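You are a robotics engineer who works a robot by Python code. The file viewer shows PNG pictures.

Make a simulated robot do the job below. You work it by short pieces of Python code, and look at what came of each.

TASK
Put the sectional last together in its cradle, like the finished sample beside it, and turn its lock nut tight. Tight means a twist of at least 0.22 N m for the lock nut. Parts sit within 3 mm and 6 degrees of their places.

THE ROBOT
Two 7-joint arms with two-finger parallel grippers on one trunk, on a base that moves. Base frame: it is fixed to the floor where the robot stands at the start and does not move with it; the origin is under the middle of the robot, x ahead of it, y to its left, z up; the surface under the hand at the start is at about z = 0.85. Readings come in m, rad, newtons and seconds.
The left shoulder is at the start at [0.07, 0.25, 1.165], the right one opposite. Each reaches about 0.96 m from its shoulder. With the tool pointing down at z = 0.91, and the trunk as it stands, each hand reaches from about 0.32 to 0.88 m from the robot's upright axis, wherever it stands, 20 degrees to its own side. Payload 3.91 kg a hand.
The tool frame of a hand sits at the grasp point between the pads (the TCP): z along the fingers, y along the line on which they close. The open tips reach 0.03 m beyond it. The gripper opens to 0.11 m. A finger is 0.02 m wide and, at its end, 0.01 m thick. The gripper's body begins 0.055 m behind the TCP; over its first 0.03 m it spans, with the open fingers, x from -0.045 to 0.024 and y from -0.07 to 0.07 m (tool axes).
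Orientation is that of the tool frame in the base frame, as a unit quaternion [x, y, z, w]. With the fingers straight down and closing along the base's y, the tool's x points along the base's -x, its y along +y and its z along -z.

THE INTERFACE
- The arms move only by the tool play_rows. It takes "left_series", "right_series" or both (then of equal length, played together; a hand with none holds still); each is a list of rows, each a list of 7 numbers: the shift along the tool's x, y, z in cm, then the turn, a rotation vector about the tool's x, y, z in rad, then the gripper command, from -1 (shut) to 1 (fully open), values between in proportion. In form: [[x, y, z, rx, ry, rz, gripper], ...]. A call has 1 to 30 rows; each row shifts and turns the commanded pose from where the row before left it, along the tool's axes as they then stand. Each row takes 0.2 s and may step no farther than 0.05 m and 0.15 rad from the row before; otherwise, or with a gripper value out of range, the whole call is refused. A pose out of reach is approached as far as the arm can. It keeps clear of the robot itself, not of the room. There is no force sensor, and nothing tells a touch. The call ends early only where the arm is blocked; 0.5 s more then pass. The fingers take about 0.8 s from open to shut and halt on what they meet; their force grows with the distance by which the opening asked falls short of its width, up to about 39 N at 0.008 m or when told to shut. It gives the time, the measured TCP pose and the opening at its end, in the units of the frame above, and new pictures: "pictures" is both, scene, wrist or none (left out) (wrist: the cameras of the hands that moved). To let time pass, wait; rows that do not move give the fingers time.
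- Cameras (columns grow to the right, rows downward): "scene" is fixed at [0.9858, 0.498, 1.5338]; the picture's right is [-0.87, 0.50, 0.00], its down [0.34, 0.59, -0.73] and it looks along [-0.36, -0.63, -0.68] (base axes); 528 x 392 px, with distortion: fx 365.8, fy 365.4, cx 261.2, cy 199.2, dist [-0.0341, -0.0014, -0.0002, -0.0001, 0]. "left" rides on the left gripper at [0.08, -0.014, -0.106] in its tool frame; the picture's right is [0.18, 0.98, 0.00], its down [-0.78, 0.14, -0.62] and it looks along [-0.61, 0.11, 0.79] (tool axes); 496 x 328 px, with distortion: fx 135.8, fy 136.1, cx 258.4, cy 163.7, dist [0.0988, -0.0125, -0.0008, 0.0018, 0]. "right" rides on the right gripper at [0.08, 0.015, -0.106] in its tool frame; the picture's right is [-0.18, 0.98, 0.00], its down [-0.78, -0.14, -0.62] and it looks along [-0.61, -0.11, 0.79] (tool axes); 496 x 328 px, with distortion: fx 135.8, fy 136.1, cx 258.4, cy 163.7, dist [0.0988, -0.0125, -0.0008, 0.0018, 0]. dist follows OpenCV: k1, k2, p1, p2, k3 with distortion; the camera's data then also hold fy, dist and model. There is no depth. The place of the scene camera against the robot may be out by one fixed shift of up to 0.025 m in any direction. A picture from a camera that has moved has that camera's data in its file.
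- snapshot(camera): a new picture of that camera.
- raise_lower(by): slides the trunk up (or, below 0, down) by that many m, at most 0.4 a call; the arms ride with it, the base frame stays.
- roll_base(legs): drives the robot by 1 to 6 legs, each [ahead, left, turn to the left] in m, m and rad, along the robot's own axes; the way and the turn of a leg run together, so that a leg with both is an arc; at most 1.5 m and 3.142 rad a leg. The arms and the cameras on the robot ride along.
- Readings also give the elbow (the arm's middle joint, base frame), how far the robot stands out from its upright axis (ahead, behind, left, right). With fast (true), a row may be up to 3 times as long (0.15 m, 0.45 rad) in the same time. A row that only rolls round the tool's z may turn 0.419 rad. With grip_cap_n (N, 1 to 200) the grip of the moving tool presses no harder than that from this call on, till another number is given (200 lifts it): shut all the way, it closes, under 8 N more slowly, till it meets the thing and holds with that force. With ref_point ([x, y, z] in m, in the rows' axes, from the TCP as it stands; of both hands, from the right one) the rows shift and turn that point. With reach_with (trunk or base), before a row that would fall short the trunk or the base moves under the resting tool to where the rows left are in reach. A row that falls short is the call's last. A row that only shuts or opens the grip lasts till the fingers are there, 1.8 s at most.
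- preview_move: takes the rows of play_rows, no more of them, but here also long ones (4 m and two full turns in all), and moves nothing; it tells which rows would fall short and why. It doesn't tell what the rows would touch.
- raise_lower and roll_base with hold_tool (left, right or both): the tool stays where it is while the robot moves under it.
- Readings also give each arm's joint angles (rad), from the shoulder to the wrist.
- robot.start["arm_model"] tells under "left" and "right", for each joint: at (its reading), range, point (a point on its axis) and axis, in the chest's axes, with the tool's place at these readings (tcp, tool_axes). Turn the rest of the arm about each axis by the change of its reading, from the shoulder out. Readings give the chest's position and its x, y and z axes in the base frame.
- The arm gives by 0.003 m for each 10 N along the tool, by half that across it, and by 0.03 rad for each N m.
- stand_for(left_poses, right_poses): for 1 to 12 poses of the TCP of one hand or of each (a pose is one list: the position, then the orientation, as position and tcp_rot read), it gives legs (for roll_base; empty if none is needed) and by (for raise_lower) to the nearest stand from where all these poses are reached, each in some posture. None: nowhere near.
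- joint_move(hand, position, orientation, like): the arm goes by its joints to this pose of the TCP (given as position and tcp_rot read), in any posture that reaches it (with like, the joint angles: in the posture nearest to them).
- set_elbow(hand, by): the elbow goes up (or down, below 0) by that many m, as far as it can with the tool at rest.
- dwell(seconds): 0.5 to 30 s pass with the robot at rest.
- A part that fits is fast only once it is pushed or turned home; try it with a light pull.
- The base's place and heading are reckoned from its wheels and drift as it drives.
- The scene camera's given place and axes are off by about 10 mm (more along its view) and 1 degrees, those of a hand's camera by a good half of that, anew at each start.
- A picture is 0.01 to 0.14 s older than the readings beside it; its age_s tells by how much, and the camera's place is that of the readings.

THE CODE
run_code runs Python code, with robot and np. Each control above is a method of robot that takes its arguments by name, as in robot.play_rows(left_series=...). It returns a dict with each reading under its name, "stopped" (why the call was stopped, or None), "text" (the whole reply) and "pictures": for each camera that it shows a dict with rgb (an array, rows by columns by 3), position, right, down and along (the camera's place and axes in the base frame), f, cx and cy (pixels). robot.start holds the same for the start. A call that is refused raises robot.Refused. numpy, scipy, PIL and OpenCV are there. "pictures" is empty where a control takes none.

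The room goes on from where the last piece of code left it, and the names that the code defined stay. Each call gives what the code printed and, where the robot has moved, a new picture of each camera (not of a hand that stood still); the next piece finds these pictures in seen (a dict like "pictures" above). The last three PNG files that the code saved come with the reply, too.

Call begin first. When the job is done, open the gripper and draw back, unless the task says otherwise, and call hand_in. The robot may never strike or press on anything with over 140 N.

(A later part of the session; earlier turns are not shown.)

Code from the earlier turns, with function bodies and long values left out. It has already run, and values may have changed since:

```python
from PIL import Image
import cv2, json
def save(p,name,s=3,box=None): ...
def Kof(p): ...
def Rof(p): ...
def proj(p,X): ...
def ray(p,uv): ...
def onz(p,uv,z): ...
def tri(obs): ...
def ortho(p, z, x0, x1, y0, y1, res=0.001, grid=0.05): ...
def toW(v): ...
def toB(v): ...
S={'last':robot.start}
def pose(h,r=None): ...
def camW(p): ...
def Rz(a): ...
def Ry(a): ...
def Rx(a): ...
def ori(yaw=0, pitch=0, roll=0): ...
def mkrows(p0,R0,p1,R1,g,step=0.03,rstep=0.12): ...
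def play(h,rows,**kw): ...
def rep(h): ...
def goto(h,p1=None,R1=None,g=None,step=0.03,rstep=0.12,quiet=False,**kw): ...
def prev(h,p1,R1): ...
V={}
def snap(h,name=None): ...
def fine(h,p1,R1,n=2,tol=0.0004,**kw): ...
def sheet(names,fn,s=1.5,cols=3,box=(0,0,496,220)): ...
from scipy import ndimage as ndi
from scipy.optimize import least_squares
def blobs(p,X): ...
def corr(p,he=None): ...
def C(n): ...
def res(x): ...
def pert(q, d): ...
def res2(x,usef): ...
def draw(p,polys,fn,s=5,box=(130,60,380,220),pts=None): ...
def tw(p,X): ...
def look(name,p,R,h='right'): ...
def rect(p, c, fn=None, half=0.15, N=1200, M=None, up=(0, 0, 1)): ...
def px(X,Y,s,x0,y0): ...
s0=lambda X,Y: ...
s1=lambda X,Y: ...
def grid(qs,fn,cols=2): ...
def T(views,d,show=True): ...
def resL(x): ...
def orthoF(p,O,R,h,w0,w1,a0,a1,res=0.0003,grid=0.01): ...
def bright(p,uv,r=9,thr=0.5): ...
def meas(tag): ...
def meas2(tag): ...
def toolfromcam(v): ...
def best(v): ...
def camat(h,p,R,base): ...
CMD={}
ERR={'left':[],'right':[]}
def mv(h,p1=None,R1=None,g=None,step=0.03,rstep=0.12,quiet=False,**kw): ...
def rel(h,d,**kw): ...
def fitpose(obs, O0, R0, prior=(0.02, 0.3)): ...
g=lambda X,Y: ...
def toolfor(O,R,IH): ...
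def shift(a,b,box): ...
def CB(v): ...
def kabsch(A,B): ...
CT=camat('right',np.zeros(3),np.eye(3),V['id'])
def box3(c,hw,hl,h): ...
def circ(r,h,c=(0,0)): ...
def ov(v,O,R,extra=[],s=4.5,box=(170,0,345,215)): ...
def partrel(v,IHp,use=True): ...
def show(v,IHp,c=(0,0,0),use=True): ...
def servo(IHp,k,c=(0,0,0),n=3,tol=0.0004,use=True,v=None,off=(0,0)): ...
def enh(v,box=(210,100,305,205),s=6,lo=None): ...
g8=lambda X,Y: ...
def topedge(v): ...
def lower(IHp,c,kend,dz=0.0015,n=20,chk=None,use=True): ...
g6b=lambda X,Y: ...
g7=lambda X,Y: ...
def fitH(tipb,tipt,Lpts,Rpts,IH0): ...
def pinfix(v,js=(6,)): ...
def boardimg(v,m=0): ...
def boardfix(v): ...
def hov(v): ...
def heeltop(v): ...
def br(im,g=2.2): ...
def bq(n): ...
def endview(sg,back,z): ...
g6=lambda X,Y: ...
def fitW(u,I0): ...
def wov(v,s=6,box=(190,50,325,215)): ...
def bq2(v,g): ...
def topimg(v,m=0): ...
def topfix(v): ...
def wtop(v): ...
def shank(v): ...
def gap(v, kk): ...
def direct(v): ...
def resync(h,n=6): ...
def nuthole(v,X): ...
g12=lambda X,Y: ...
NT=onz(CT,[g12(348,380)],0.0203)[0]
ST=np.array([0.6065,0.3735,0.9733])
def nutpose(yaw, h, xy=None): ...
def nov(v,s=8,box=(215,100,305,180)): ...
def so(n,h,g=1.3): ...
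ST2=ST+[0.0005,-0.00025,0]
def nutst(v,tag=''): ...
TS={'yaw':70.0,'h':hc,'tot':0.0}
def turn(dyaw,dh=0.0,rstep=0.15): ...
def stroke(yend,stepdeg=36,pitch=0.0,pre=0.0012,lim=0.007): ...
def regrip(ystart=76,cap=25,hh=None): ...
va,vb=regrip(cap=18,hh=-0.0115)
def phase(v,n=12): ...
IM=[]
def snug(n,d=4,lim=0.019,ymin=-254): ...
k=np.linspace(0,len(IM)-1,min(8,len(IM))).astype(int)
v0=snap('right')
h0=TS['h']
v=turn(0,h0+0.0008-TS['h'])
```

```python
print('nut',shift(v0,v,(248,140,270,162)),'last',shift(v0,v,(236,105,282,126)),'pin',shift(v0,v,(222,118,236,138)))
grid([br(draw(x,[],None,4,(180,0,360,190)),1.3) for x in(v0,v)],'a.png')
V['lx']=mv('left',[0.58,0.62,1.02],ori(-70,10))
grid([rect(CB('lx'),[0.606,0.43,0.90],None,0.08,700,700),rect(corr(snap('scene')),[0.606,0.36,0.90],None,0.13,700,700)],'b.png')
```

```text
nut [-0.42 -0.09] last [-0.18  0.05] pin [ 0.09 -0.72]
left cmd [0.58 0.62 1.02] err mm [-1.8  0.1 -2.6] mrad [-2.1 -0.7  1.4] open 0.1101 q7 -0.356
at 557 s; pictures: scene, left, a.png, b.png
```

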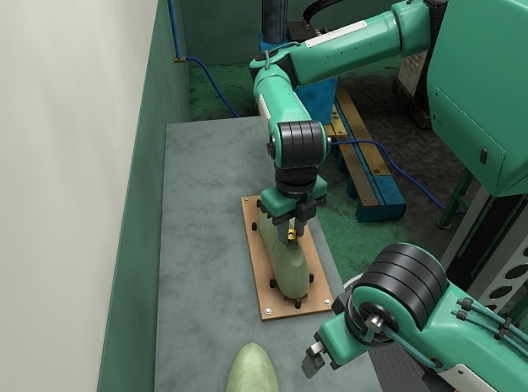

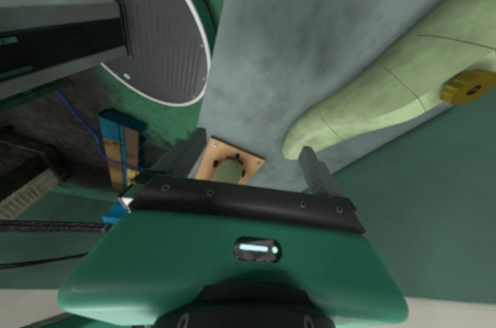

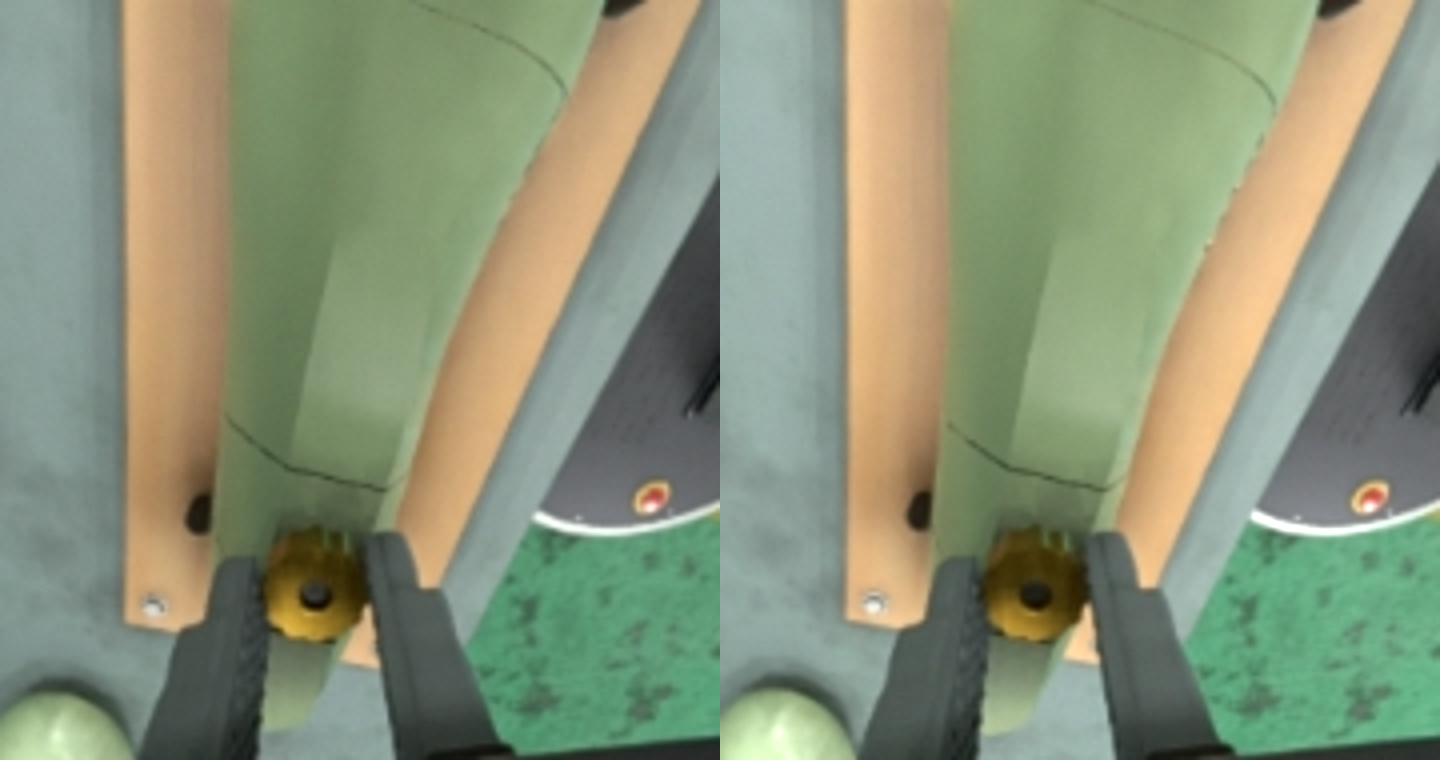

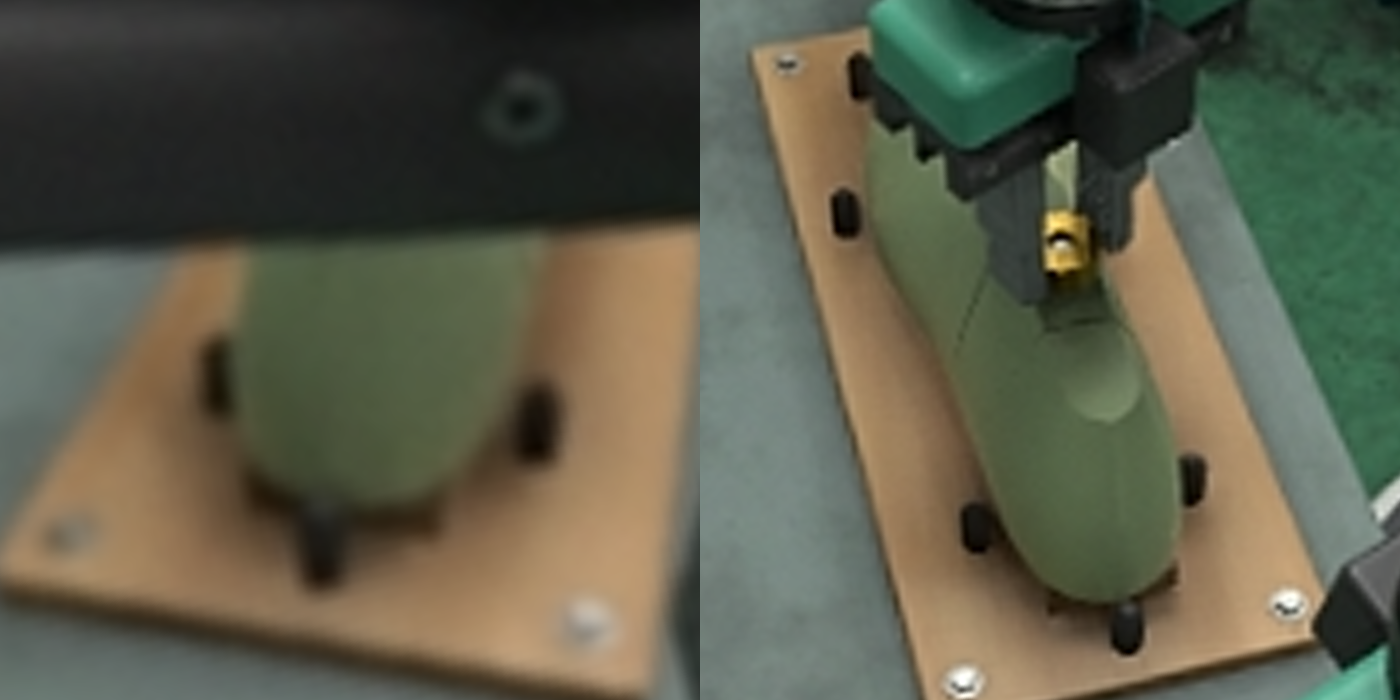

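```python
mv('left',[0.50,0.70,1.14],ori(-30))
play('right',[[0,0,0,0,0,0,-0.15]]*3)
vo=snap('right');print('nut',shift(v0,vo,(248,140,270,162)),'last',shift(v0,vo,(236,105,282,126)),'pin',shift(v0,vo,(222,118,236,138)))
rel('right',[0,0,0.05],step=0.012)
mv('right',[0.61,0.37,1.05],ori(-125));mv('right',[0.61,0.37,1.05],ori(0),g=1)
V['x0']=mv('right',[0.66,0.36,1.05],ori(0))
V['x1']=mv('right',[0.59,0.36,1.035],ori(0,25))
V['x2']=mv('right',[0.60,0.36,1.035],ori(0,45))
print(S['last']['text'][:500])
grid([rect(CB('x0'),[0.606,0.3725,0.96],None,0.05,700,600),rect(CB('x1'),[0.606,0.3725,0.95],None,0.05,700,600),rect(CB('x2'),[0.606,0.3725,0.965],None,0.04,700,600),rect(CB('x2'),[0.606,0.3725,0.91],None,0.12,700,600)],'a.png')
```

```text
left cmd [0.5  0.7  1.14] err mm [-3.4  2.7 -2. ] mrad [-5.5 -2.8  8.6] open 0.1101 q7 0.307
nut [-0.49 -0.2 ] last [-1.04  0.42] pin [-0.01 -0.68]
right cmd [0.6081 0.374  1.047 ] err mm [-0.3  0.6  1.9] mrad [-0.9 -0.9  3.6] open 0.0465 q7 2.737
right cmd [0.61 0.37 1.05] err mm [-2.2  0.6  0.9] mrad [ 2.3 -2.5  5.9] open 0.0465 q7 0.639
right cmd [0.61 0.37 1.05] err mm [-3.  -0.8  2.8] mrad [-2.3  0.2 11.8] open 0.1097 q7 -1.541
right cmd [0.66 0.36 1.05] err mm [-1.2 -1.   4. ] mrad [-3.4  0.4  8.8] open 0.1097 q7 -1.679
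right cmd [0.59  0.36  1.035] err mm [-2.  -0.8  3.8] mrad [ 6.9 -5.1  8.7] open 0.1097 q7 -1.246
right cmd [0.6   0.36  1.035] err mm [0.4 0.2 2.4] mrad [ 2.7 -1.2  8.2] open 0.1097 q7 -1.079
clock: 573.6
left_position: [0.7212, 0.4692, 1.138]
left_tcp_rot: [0.433, 0.901, -0.001, 0.001]
left_opening: 0.1101
left_joint angles: [0.744, 1.459, -0.476, 2.337, 1.698, -1.817, 0.311]
left_elbow: [0.568, 0.7966, 1.2372]
right_position: [0.6902, 0.1139, 1.0381]
right_tcp_rot: [0.17, 0.908, -0.069, 0.377]
right_opening: 0.1097
right_joint angles: [1.58, 0.133, -1.845, 2.133, -2.414, 1.707, -1.079]
right_elbow: [0.569, -0.1991, 1.2633]
right joints allow a turn about the tool's z of: [4.538, -2
at 574 s; pictures: scene, right, left, a.png
```

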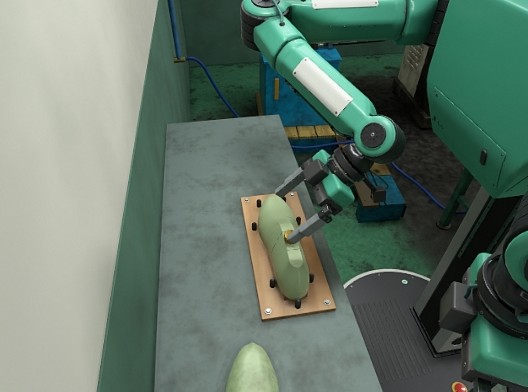

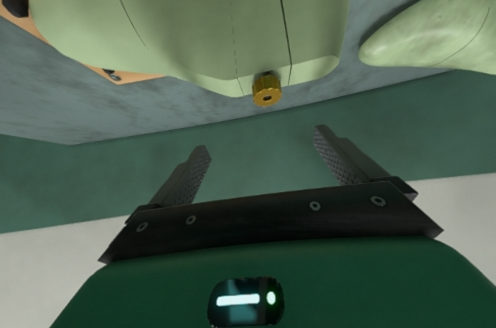

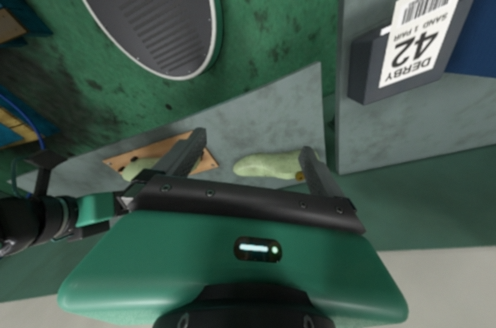

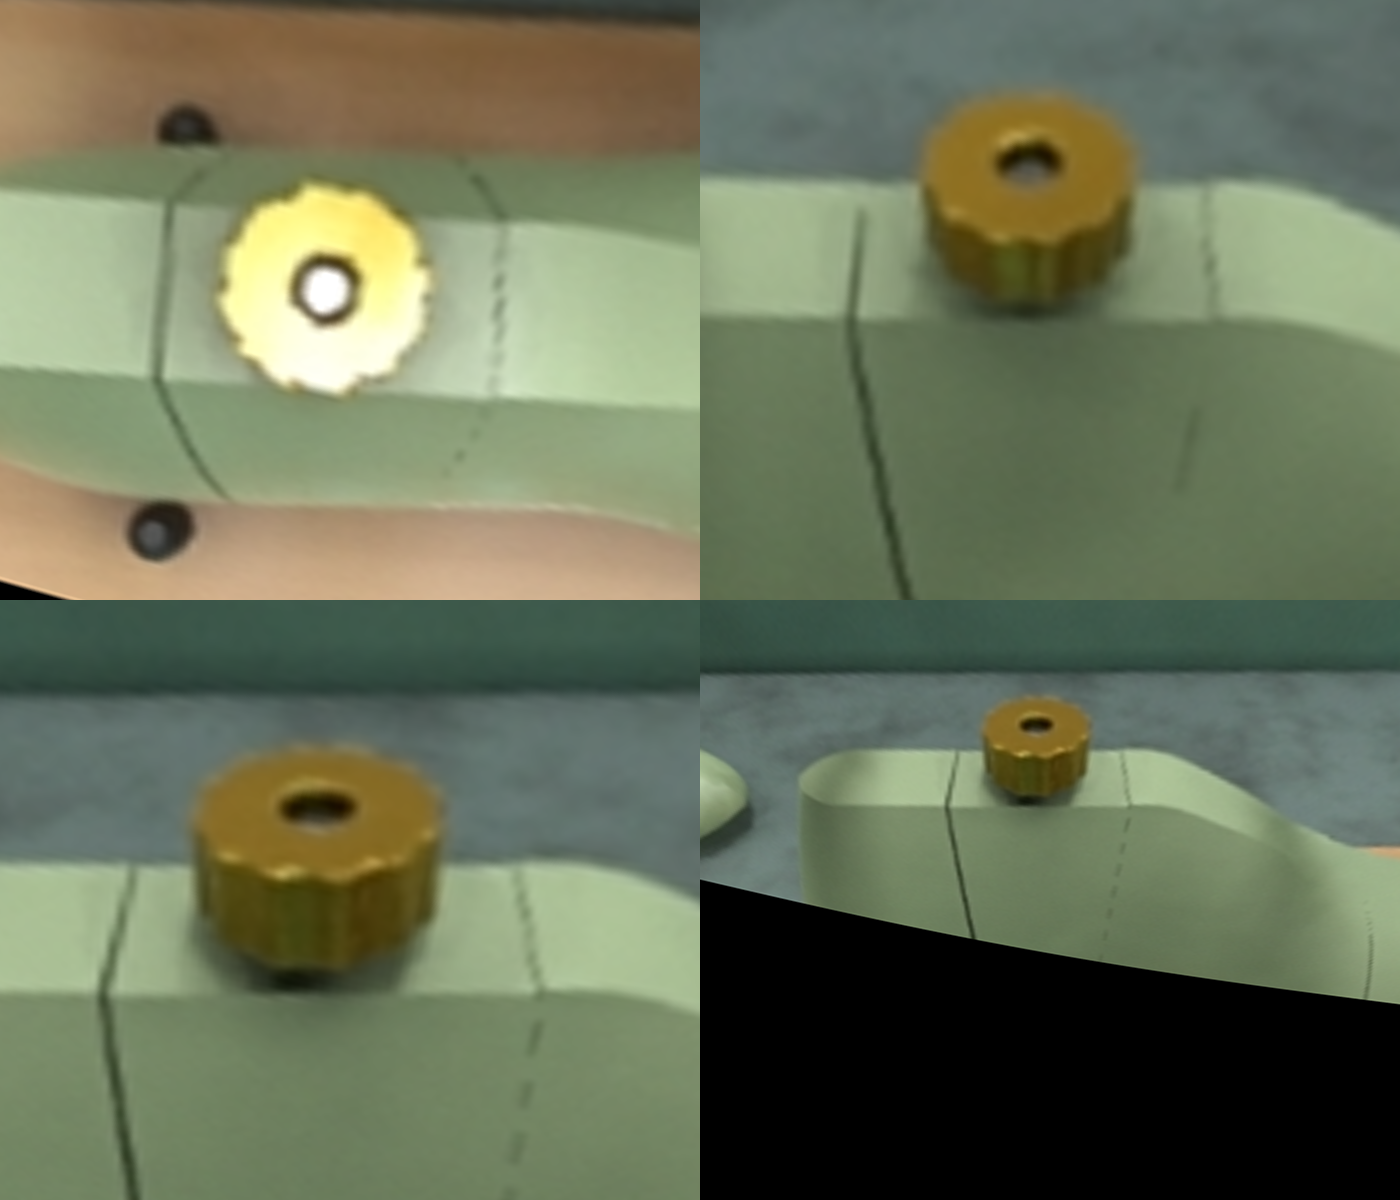

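```python
XV=[rect(CB('x0'),[0.606,0.3725,0.96],None,0.05,700,600),rect(CB('x1'),[0.606,0.3725,0.95],None,0.05,700,600),rect(CB('x2'),[0.606,0.3725,0.965],None,0.04,700,600)]
XP=T(XV,{'hf':[(171,205),(165,181),(134,265)],'hn':[(159,380),(150,319),(103,395)],'tf':[(503,219),(504,182),(518,264)],'tn':[(494,397),(516,321),(540,393)],'nut':[(325,290),(329,161),(318,204)]})
TV=[rect(CB('t0'),[0.606,0.3725,0.96],None,0.05,700,600),rect(CB('t1'),[0.606,0.3725,0.95],None,0.05,700,600)]
TP=T(TV,{'hf':[(183,203),(188,179)],'hn':[(174,378),(171,314)],'tf':[(518,211),(523,181)],'tn':[(512,389),(538,316)],'stud':[(343,287),(352,173)]})
V['x3']=mv('right',[0.61,0.36,1.04],ori(0,20));V['x3']=mv('right',[0.66,0.24,1.04],ori(0))
V['x4']=mv('right',[0.66,0.46,1.04],ori(0))
grid([ortho(CB(n),0.882,0.54,0.68,0.13,0.50,0.0003,0.02) for n in('x3','x4')],'a.png',1)
```

```text
hf [0.6175 0.399  0.9619] [[-0.6, -0.0], [-0.1, 0.1], [0.8, -0.1]]
hn [0.5925 0.3986 0.9617] [[-0.7, 0.5], [-2.5, -1.7], [4.0, 1.7]]
tf [0.619  0.3514 0.9612] [[1.1, 0.1], [-4.2, -0.5], [3.6, 0.4]]
tn [0.5936 0.3512 0.9613] [[0.1, 0.5], [-4.6, -2.7], [5.4, 2.6]]
nut [0.6051 0.3756 0.9782] [[0.7, 0.4], [-3.6, -1.3], [3.3, 1.2]]
hf [0.6187 0.3964 0.9613] [[3.8, 0.0], [-3.7, -0.2]]
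hn [0.5938 0.3962 0.9609] [[4.3, -0.1], [-4.6, -0.2]]
tf [0.6198 0.3485 0.9606] [[3.8, 0.3], [-3.8, 0.1]]
tn [0.5943 0.3484 0.9608] [[4.5, 0.5], [-5.0, 0.1]]
stud [0.6063 0.3728 0.9746] [[4.5, 0.2], [-4.6, -0.1]]
right cmd [0.61 0.36 1.04] err mm [-0.5  0.4  2.2] mrad [-1.2  2.7  5.7] open 0.1097 q7 -1.347
right cmd [0.66 0.24 1.04] err mm [-0.  -1.4  1.3] mrad [ 0.4 -3.   7.9] open 0.1097 q7 -1.775
right cmd [0.66 0.46 1.04] err mm [-2.2  1.8  2.3] mrad [-5.5 -3.1  5. ] open 0.1097 q7 -1.663
at 578 s; pictures: scene, right, a.png
```

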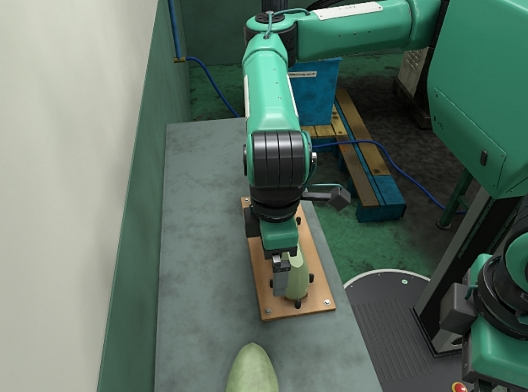

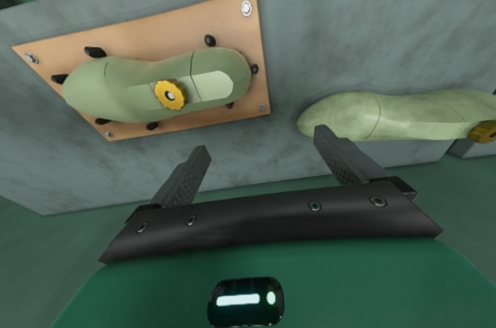

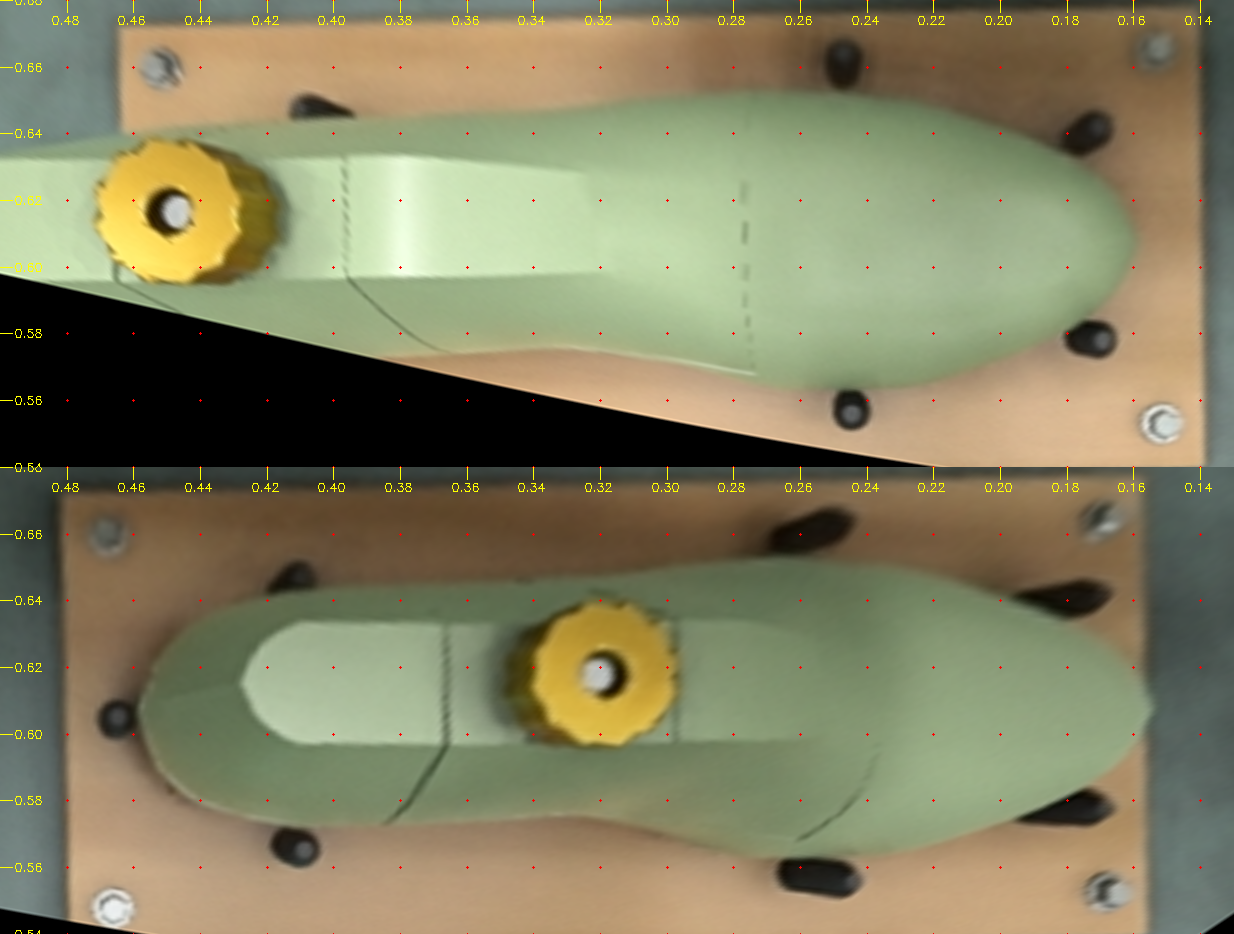

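```python
resync('right',8)
ST2=np.array([0.6055,0.3752,0.9733]);xy=ST2[:2].copy()
mv('right',[0.606,0.375,1.05],ori(0),g=-0.15)
TS.update(yaw=76.0,h=0.02);turn(0)
es=[]
for h in(0.008,0.0,-0.005):
    TS['h']=h;v=mv('right',*nutpose(76,h,xy),step=0.005,quiet=True);es.append(nutst(v))
xy-=np.mean(es,0)[:2]*0.8
TS['h']=-0.0102;v=turn(0);nutst(v)
def inhand(v):
    g=v['rgb'].astype(np.float32);f=cv2.GaussianBlur(g[:,:,0]-g[:,:,2],(0,0),0.6)
    w=f[142:156,252:266];m=np.clip(np.percentile(w,60)*0.6-w,0,None);yy,xx=np.mgrid[142:156,252:266];m=m*(np.hypot(xx-258.5,yy-149)<6.5)
    return np.round([(m*xx).sum()/m.sum(),(m*yy).sum()/m.sum()],1)
print(inhand(V['y1']),inhand(v))
Image.fromarray(nov(v)).save('a.png')
```

```text
resync [-1.4 -0.1  2.5 -0.  -1.4  7.8]
right cmd [0.606 0.375 1.05 ] err mm [-1.7 -0.4 -1.2] mrad [ 2.1 -4.2 -1.2] open 0.0821 q7 -1.517
 nut bottom vs stud top mm [-0.8  0.5  6.8] err z -1.2 rot [-2.5 -1.9 -2.6] open 0.0471 q7 -2.845
 nut bottom vs stud top mm [-0.9  0.9  0.1] err z 0.1 rot [-2.   0.3 -1.7] open 0.0471 q7 -2.845
 nut bottom vs stud top mm [-0.4  0.2 -5.4] err z -0.4 rot [-2.6 -0.8 -2.6] open 0.0471 q7 -2.848
 nut bottom vs stud top mm [-0.4  0.7 -9.3] err z 0.9 rot [-2.1  0.8 -3.6] open 0.0471 q7 -2.848
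[258.7 149.8] [257.6 149. ]
at 585 s; pictures: scene, right, a.png
```

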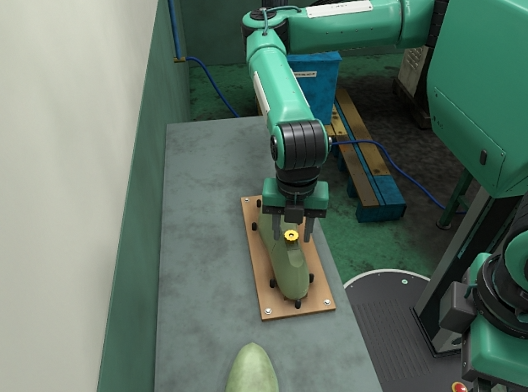

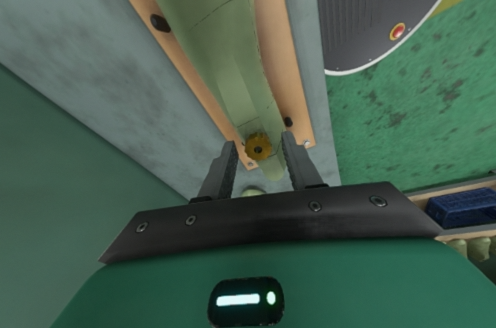

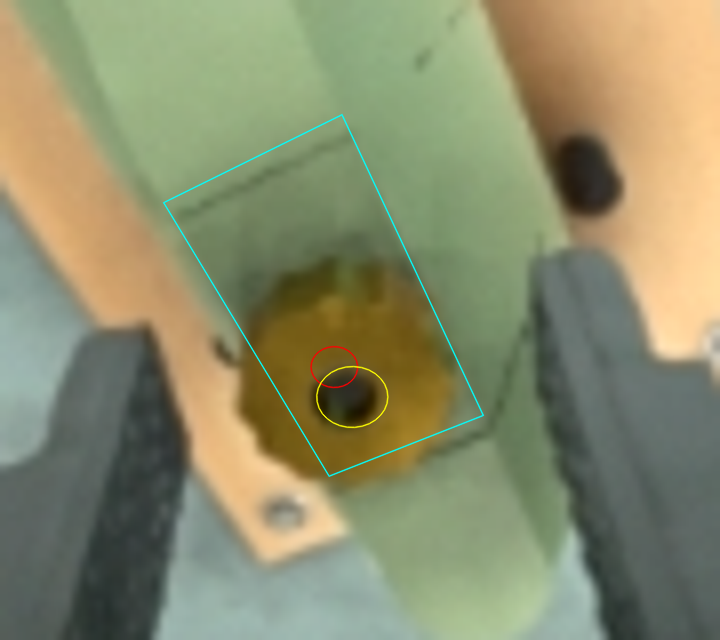

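```python
xy=xy+(ori(76)@[0,-0.0008,0])[:2];v=turn(0);print(inhand(v))
play('right',[[0,0,0,0,0,0,-1]],grip_cap_n=8);play('right',[[0,0,0,0,0,0,-1]]*2,grip_cap_n=18)
v=turn(0,-0.001);print(inhand(v))
def run(d=22,lim=0.016,ymin=-254,pre=0.0015,n=99):
    IM.clear()
    for i in range(n):
        if TS['yaw']-d<ymin-0.01: break
        ez=np.mean([e[2] for e in ERR['right'][-2:]])
        v=turn(-d,-0.00125*d/360-np.clip((pre-ez)*0.25,-0.0003,0.0003));TS['tot']+=d;tp,tR=best(v);e=ERR['right'][-1]
        print('tot %4.0f yaw %4.0f z %.1f errz %.1f lag %.1f open %.4f'%(TS['tot'],TS['yaw'],((tp+tR@(NT+[0,0,0.014]))[2]-ST2[2])*1000,e[2]*1000,e[5]*1000,S['last']['right_opening']),phase(v),inhand(v));IM.append(v)
        if e[5]>lim or S['last']['stopped']: print('resistance');break
    return v
v=run(22,0.009)
```

```text
[258.6 149.3]
[258.4 148.6]
tot  998 yaw   54 z -10.1 errz 1.3 lag 6.6 open 0.0272 (6.3, 10.9) [258.5 148.8]
tot 1020 yaw   32 z -9.8 errz 1.7 lag -2.1 open 0.0268 (5.5, 11.1) [258.4 148.8]
tot 1042 yaw   10 z -10.5 errz 1.1 lag 2.9 open 0.0268 (5.1, 10.8) [258.4 148.8]
tot 1064 yaw  -12 z -10.9 errz 0.7 lag -3.6 open 0.0268 (5.4, 10.2) [258.5 148.9]
tot 1086 yaw  -34 z -10.2 errz 1.7 lag 0.9 open 0.0268 (7.6, 8.0) [258.5 148.9]
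tot 1108 yaw  -56 z -11.1 errz 0.9 lag 6.2 open 0.0268 (8.2, 10.6) [258.5 148.8]
tot 1130 yaw  -78 z -11.1 errz 1.1 lag 2.6 open 0.0268 (-10.1, 6.5) [258.2 147.3]
tot 1152 yaw -100 z -12.0 errz 0.4 lag 6.6 open 0.0266 (-14.4, 3.1) [258.1 147.6]
tot 1174 yaw -122 z -12.0 errz 0.6 lag 10.6 open 0.0266 (14.1, 4.8) [257.9 147.6]
resistance
at 597 s; pictures: scene, right
```

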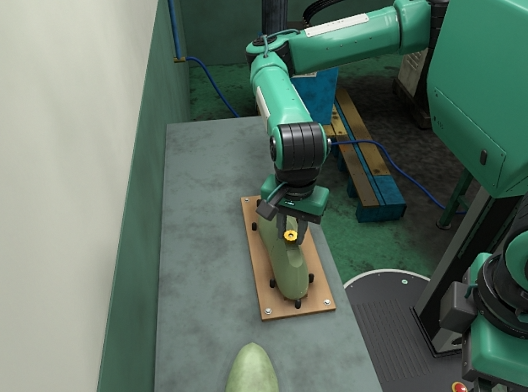

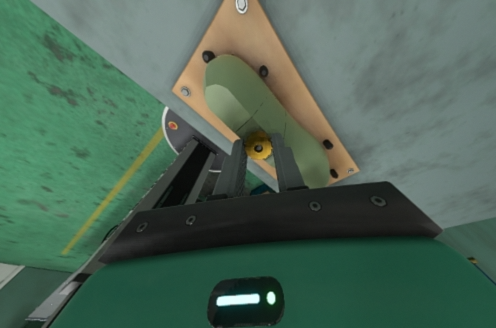

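```python
def ntop(v):
    q=dict(CT,rgb=br(v['rgb'],1.5));return ortho(q,0.0212,-0.022,0.022,-0.022,0.022,0.00012,0)
grid([ntop(x) for x in IM[-8:]],'a.png',4)
```

```text
at 597 s; pictures: a.png
```

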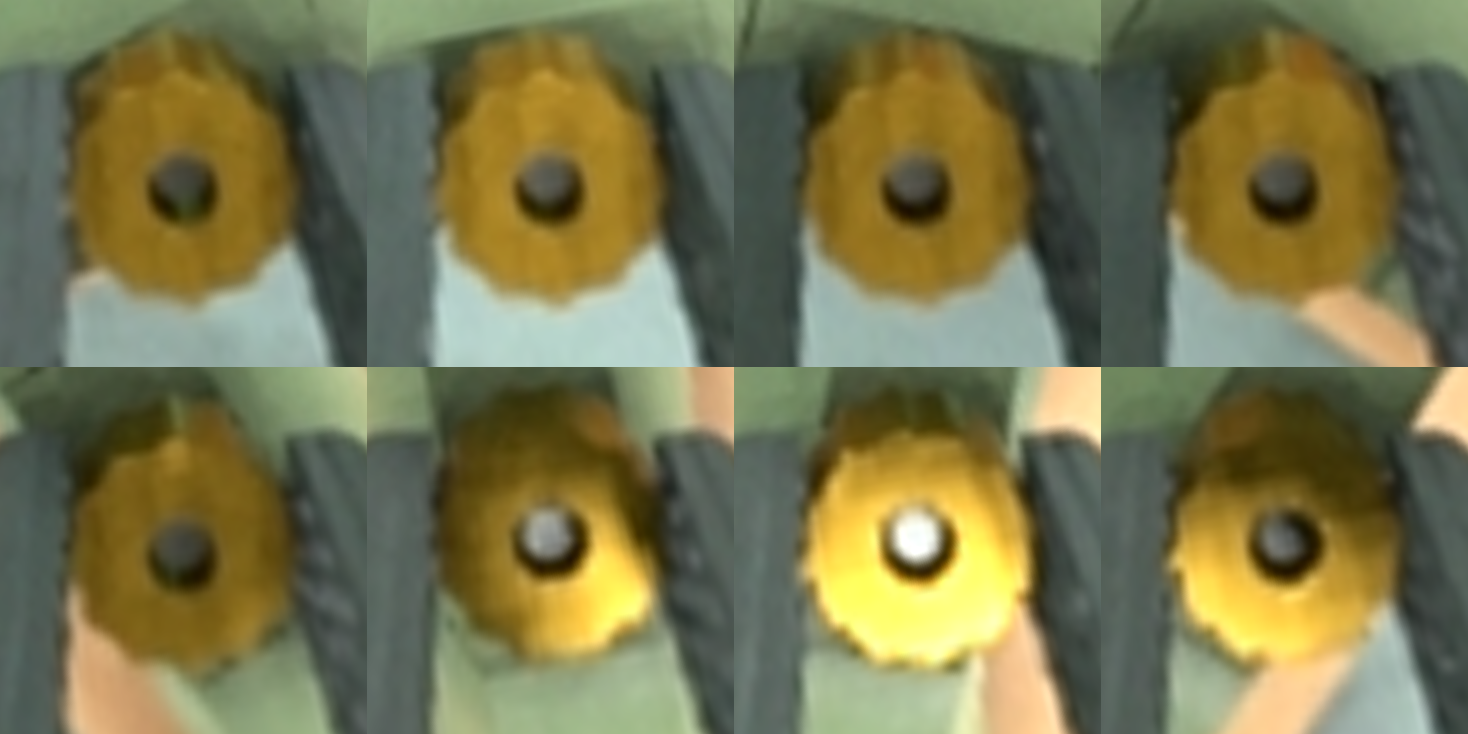

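```python
def sideview(tag):
    play('right',[[0,0,0,0,0,0,-0.15]]*3)
    rel('right',[0,0,0.05],step=0.012,quiet=True)
    if TS['yaw']<-150: mv('right',[0.61,0.37,1.05],ori(-125),quiet=True)
    mv('right',[0.61,0.37,1.05],ori(0),g=1,quiet=True)
    V[tag+'a']=mv('right',[0.66,0.36,1.05],ori(0),quiet=True)
    V[tag+'b']=mv('right',[0.60,0.36,1.035],ori(0,45))
    V[tag+'c']=mv('right',[0.615,0.362,1.035],ori(0,62))
    return [rect(CB(tag+'a'),[0.606,0.3735,0.96],None,0.04,700,600),rect(CB(tag+'b'),[0.606,0.3725,0.965],None,0.04,700,600),rect(CB(tag+'c'),[0.606,0.3735,0.965],None,0.035,700,600)]
SV1=sideview('sv1');grid(SV1+[XV[2]],'a.png')
```

```text
right cmd [0.6   0.36  1.035] err mm [0.4 0.5 1.9] mrad [8.7 4.8 0.4] open 0.1099 q7 -1.096
right cmd [0.615 0.362 1.035] err mm [-0.7  0.3  1.5] mrad [ 1.1 -0.5  1.8] open 0.1099 q7 -0.827
at 608 s; pictures: scene, right, a.png
```

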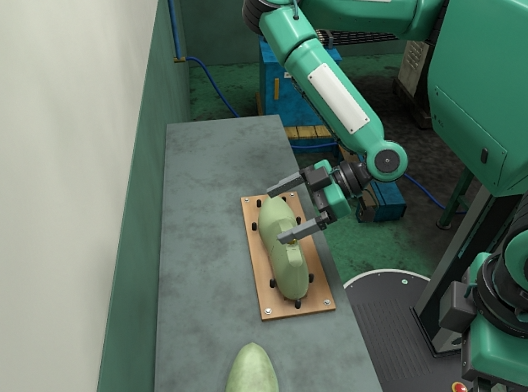

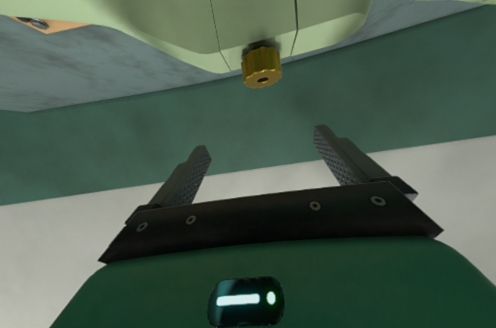

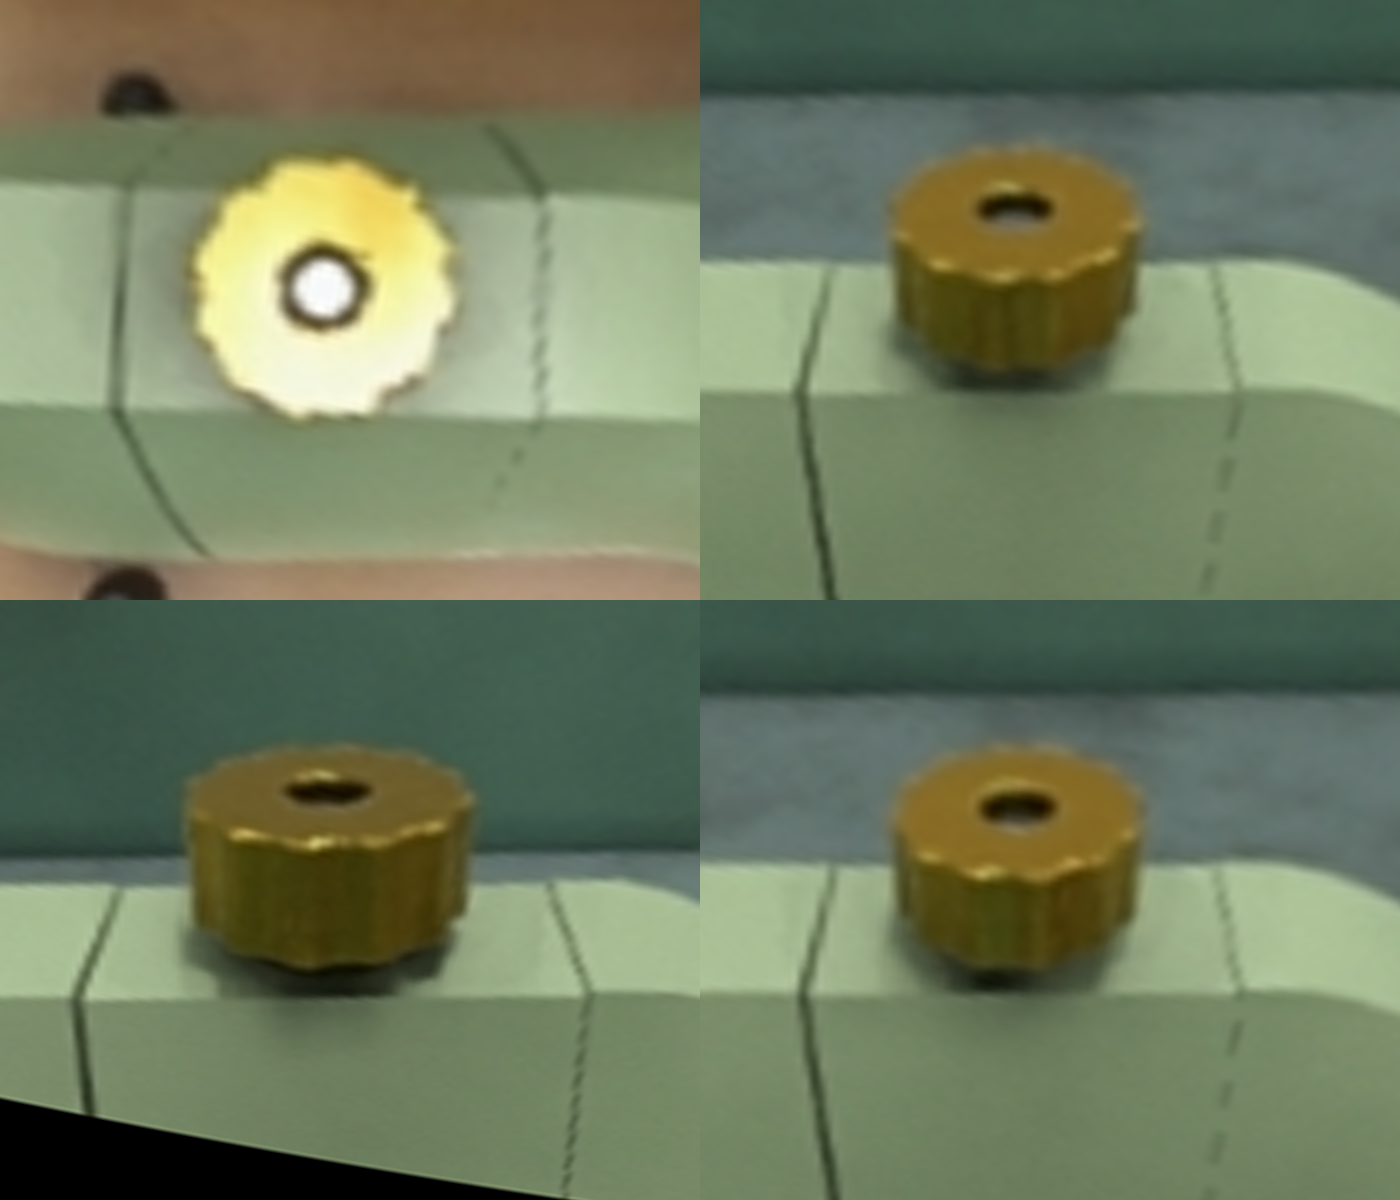

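```python
mv('right',[0.61,0.33,1.06],ori(0),g=-0.15)
sn,e=tri([(CB('l2'),px(792,538,5,130,20)),(CB('lx'),(468,86))]);print(sn,e)
mv('left',[0.68,0.70,1.10],ori(0));print(toW(S['last']['left_elbow']))
V['sa']=mv('left',[sn[0],sn[1]+0.012,sn[2]+0.062],ori(0,45),step=0.015);print(toW(S['last']['left_elbow']))
V['sb']=mv('left',[sn[0]+0.015,sn[1]+0.012,sn[2]+0.06],ori(0,62),step=0.015);print(toW(S['last']['left_elbow']))
grid([rect(CB('sa'),sn-[0,0,0.01],None,0.04,700,600),rect(CB('sb'),sn-[0,0,0.01],None,0.035,700,600)],'a.png')
```

```text
right cmd [0.61 0.33 1.06] err mm [ 0.  -0.3  0.8] mrad [0.8 0.6 0.8] open 0.0618 q7 -1.557
[0.7345895  0.75544637 0.94711947] [array([0.1, 0. ]), array([-0.3,  0.1])]
left cmd [0.68 0.7  1.1 ] err mm [-3.7  2.6 -1. ] mrad [-2.6  3.4  3.7] open 0.1101 q7 0.649
[0.38043399 0.89962823 1.185     ]
left cmd [0.7346 0.7674 1.0091] err mm [-3.8  1.8 -1. ] mrad [-2.1 -1.7  3.9] open 0.1101 q7 0.773
[0.26663783 0.93631234 1.1865    ]
left cmd [0.7496 0.7674 1.0071] err mm [-2.4  2.7 -0.4] mrad [-0.7 -6.3  6.1] open 0.1101 q7 1.166
[0.25473815 0.93730111 1.1715    ]
at 616 s; pictures: scene, right, left, a.png
```

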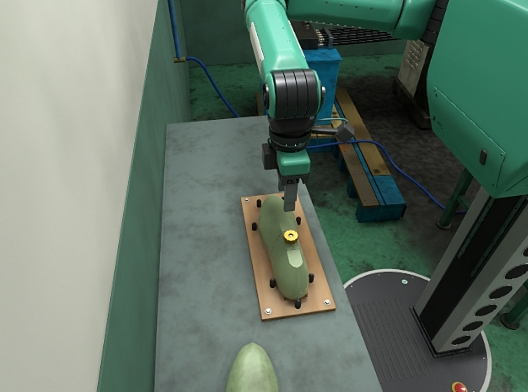

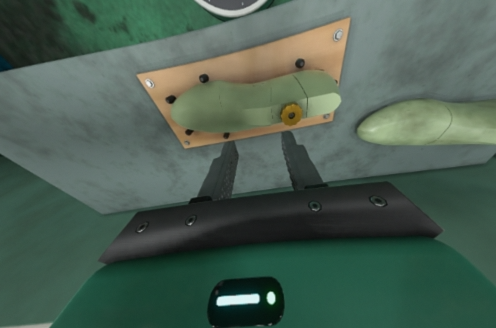

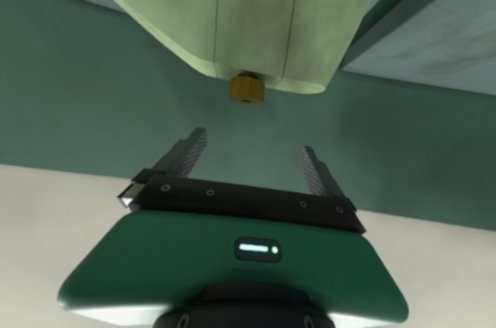

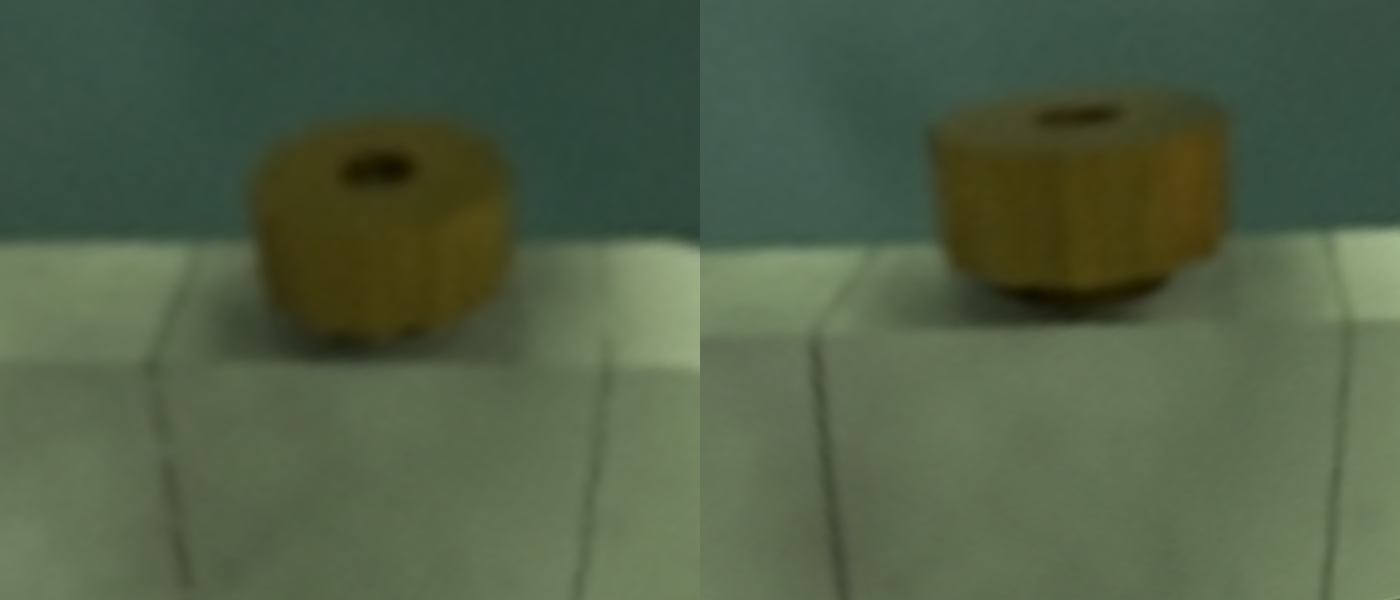

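```python
SA=[rect(CB('sa'),sn-[0,0,0.01],None,0.04,700,600),rect(CB('sb'),sn-[0,0,0.01],None,0.035,700,600)]
def nuth(q,cor,hole,c0,yaw0):
    L=np.array([[-0.0127,0.0241,0],[-0.0127,-0.0241,0],[0.0127,0.0241,0],[0.0127,-0.0241,0]])
    def f(x):
        O=c0+x[:3];R=Rz(yaw0+x[3]*1000)
        return np.r_[(proj(q,O+L@R.T)-cor).ravel(),proj(q,O+[0,0,x[4]])[0]-hole]
    s=least_squares(f,[0,0,0,0,0.016]);return np.round(s.x[4]*1000,2),np.round(c0+s.x[:3],4),np.round(s.fun,0)
print('sample',nuth(SA[0],[(154,364),(610,366),(196,245),(605,243)],(378,168),sn-[0,0,0.016],0))
print('sample',nuth(SA[1],[(113,336),(649,318),(176,246),(632,233)],(376,116),sn-[0,0,0.016],0))
c0=np.array([0.606,0.375,0.961])
print('mine',nuth(SV1[1],[(100,392),(540,392),(133,264),(515,263)],(316,207),c0,1))
print('mine',nuth(SV1[2],[(76,398),(590,393),(123,286),(550,282)],(328,189),c0,1))
print('mine before',nuth(XV[2],[(103,395),(540,393),(134,265),(518,264)],(318,204),c0,1))
mv('left',[0.68,0.72,1.10],ori(0,30),step=0.02);mv('left',[0.52,0.70,1.14],ori(-30));
Image.fromarray(br(SV1[2]['rgb'],1.8)).save('a.png')
```

```text
sample (np.float64(16.6), array([0.7319, 0.7513, 0.9388]), array([  1.,  -6.,   5.,   6.,  -6.,  -7., -12.,   6.,  11.,   0.]))
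sample (np.float64(16.24), array([0.7331, 0.7519, 0.9399]), array([  2., -15.,   6.,  15.,  -9., -11., -15.,  10.,  12.,   0.]))
mine (np.float64(16.1), array([0.6082, 0.3759, 0.96  ]), array([ 0.,  0., -2.,  0., -2., -1.,  0.,  0.,  3., -0.]))
mine (np.float64(15.98), array([0.6082, 0.3752, 0.96  ]), array([ 0., -1., -1.,  2., -3., -2., -2.,  1.,  5., -0.]))
mine before (np.float64(16.7), array([0.6082, 0.3757, 0.9598]), array([-0., -1., -0.,  1., -1., -0., -2.,  1.,  3., -0.]))
left cmd [0.68 0.72 1.1 ] err mm [-2.5  2.1 -0.2] mrad [-4.9 -6.2  1.9] open 0.1101 q7 0.709
left cmd [0.52 0.7  1.14] err mm [-3.7  2.  -1.4] mrad [ 1.9 -1.2  4.6] open 0.1101 q7 0.298
at 620 s; pictures: scene, left, a.png
```

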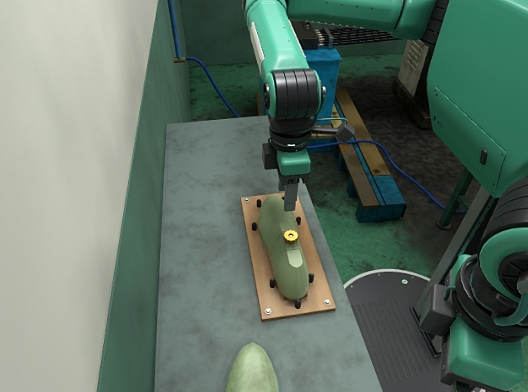

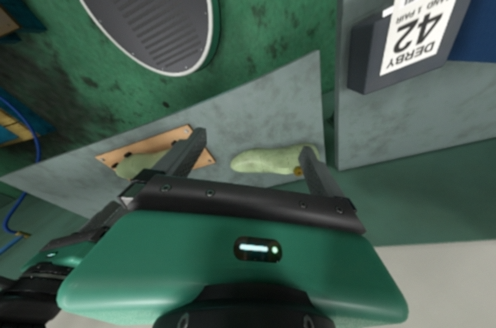

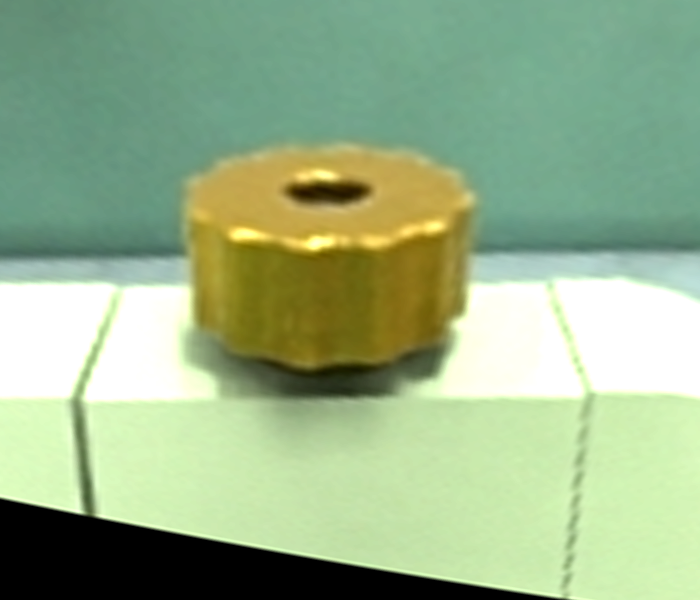

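```python
import inspect
print(ST,NT)
v=mv('right',[0.606,0.375,1.05],ori(0),g=-0.15)
xy=np.array([0.6065,0.3750])
TS.update(yaw=76.,h=0.02);v=turn(0);print(nutst(v),CMD['right'][0])
TS['h']=0.0;v=turn(0);nutst(v);print(CMD['right'][0])
from PIL import Image
Image.fromarray(cv2.resize(v['rgb'][90:230,170:350],None,fx=6,fy=6,interpolation=cv2.INTER_CUBIC)).save('a.png')
```

```text
[0.6065 0.3735 0.9733] [-0.00015358  0.00025313  0.0203    ]
right cmd [0.606 0.375 1.05 ] err mm [ 0.8  1.7 -0.1] mrad [-2.2  4.8  0.1] open 0.0467 q7 -1.527
 nut bottom vs stud top mm [ 0.5  0.2 20.2] err z 0.2 rot [ 1.1 -4.5  0.8] open 0.0467 q7 -2.847
[0.00052238 0.00021906 0.02024875] [0.60670845 0.37478975 1.0276    ]
 nut bottom vs stud top mm [ 2.1  1.  -0.4] err z -0.4 rot [ 0.4 -4.2 -1.7] open 0.0467 q7 -2.841
[0.60670845 0.37478975 1.0076    ]
at 624 s; pictures: scene, right, a.png
```

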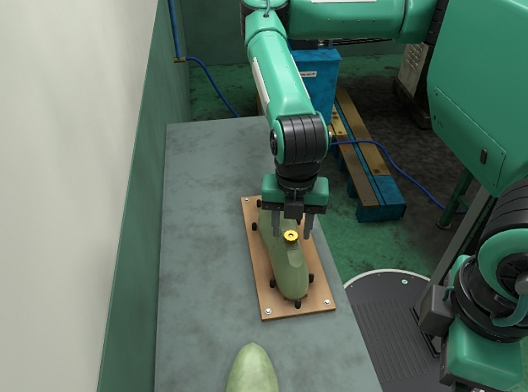

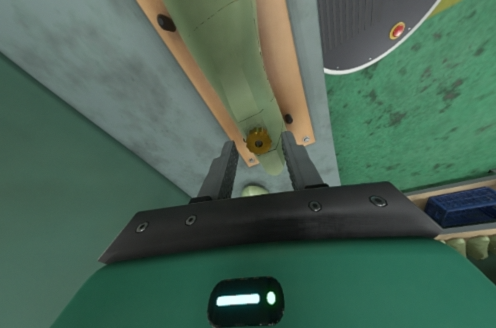

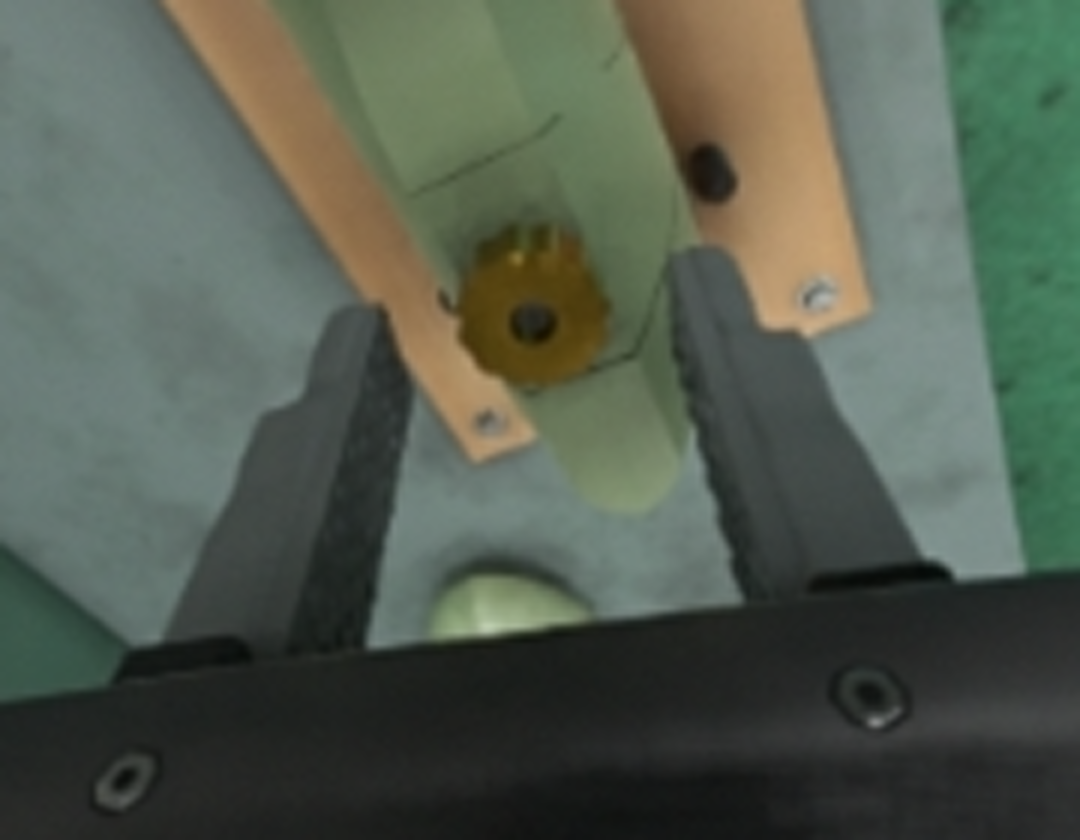

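```python
TS['h']=-0.006;v=turn(0);nutst(v)
TS['h']=-0.0108;v=turn(0);nutst(v);print(inhand(v),best(v)[0])
for i in range(2):
    v=turn(0);nutst(v);print(inhand(v))
Image.fromarray(cv2.resize(v['rgb'][100:200,190:330],None,fx=8,fy=8,interpolation=cv2.INTER_CUBIC)).save('a.png')
```

```text
nut bottom vs stud top mm [ 2.6  1.1 -5.9] err z 0.1 rot [ 0.4 -4.7 -2.6] open 0.0467 q7 -2.843
 nut bottom vs stud top mm [  2.2   1.8 -12. ] err z -1.2 rot [-0.4 -3.8 -3.7] open 0.0467 q7 -2.843
[258.9 148.3] [0.60774817 0.37679052 0.99564736]
 nut bottom vs stud top mm [  2.1   1.9 -11.6] err z -0.8 rot [-0.1 -4.3 -3.5] open 0.0467 q7 -2.843
[258.9 148.1]
 nut bottom vs stud top mm [  2.2   1.8 -11.6] err z -0.8 rot [-0.1 -4.4 -3.5] open 0.0467 q7 -2.843
[259.  147.9]
at 625 s; pictures: scene, right, a.png
```

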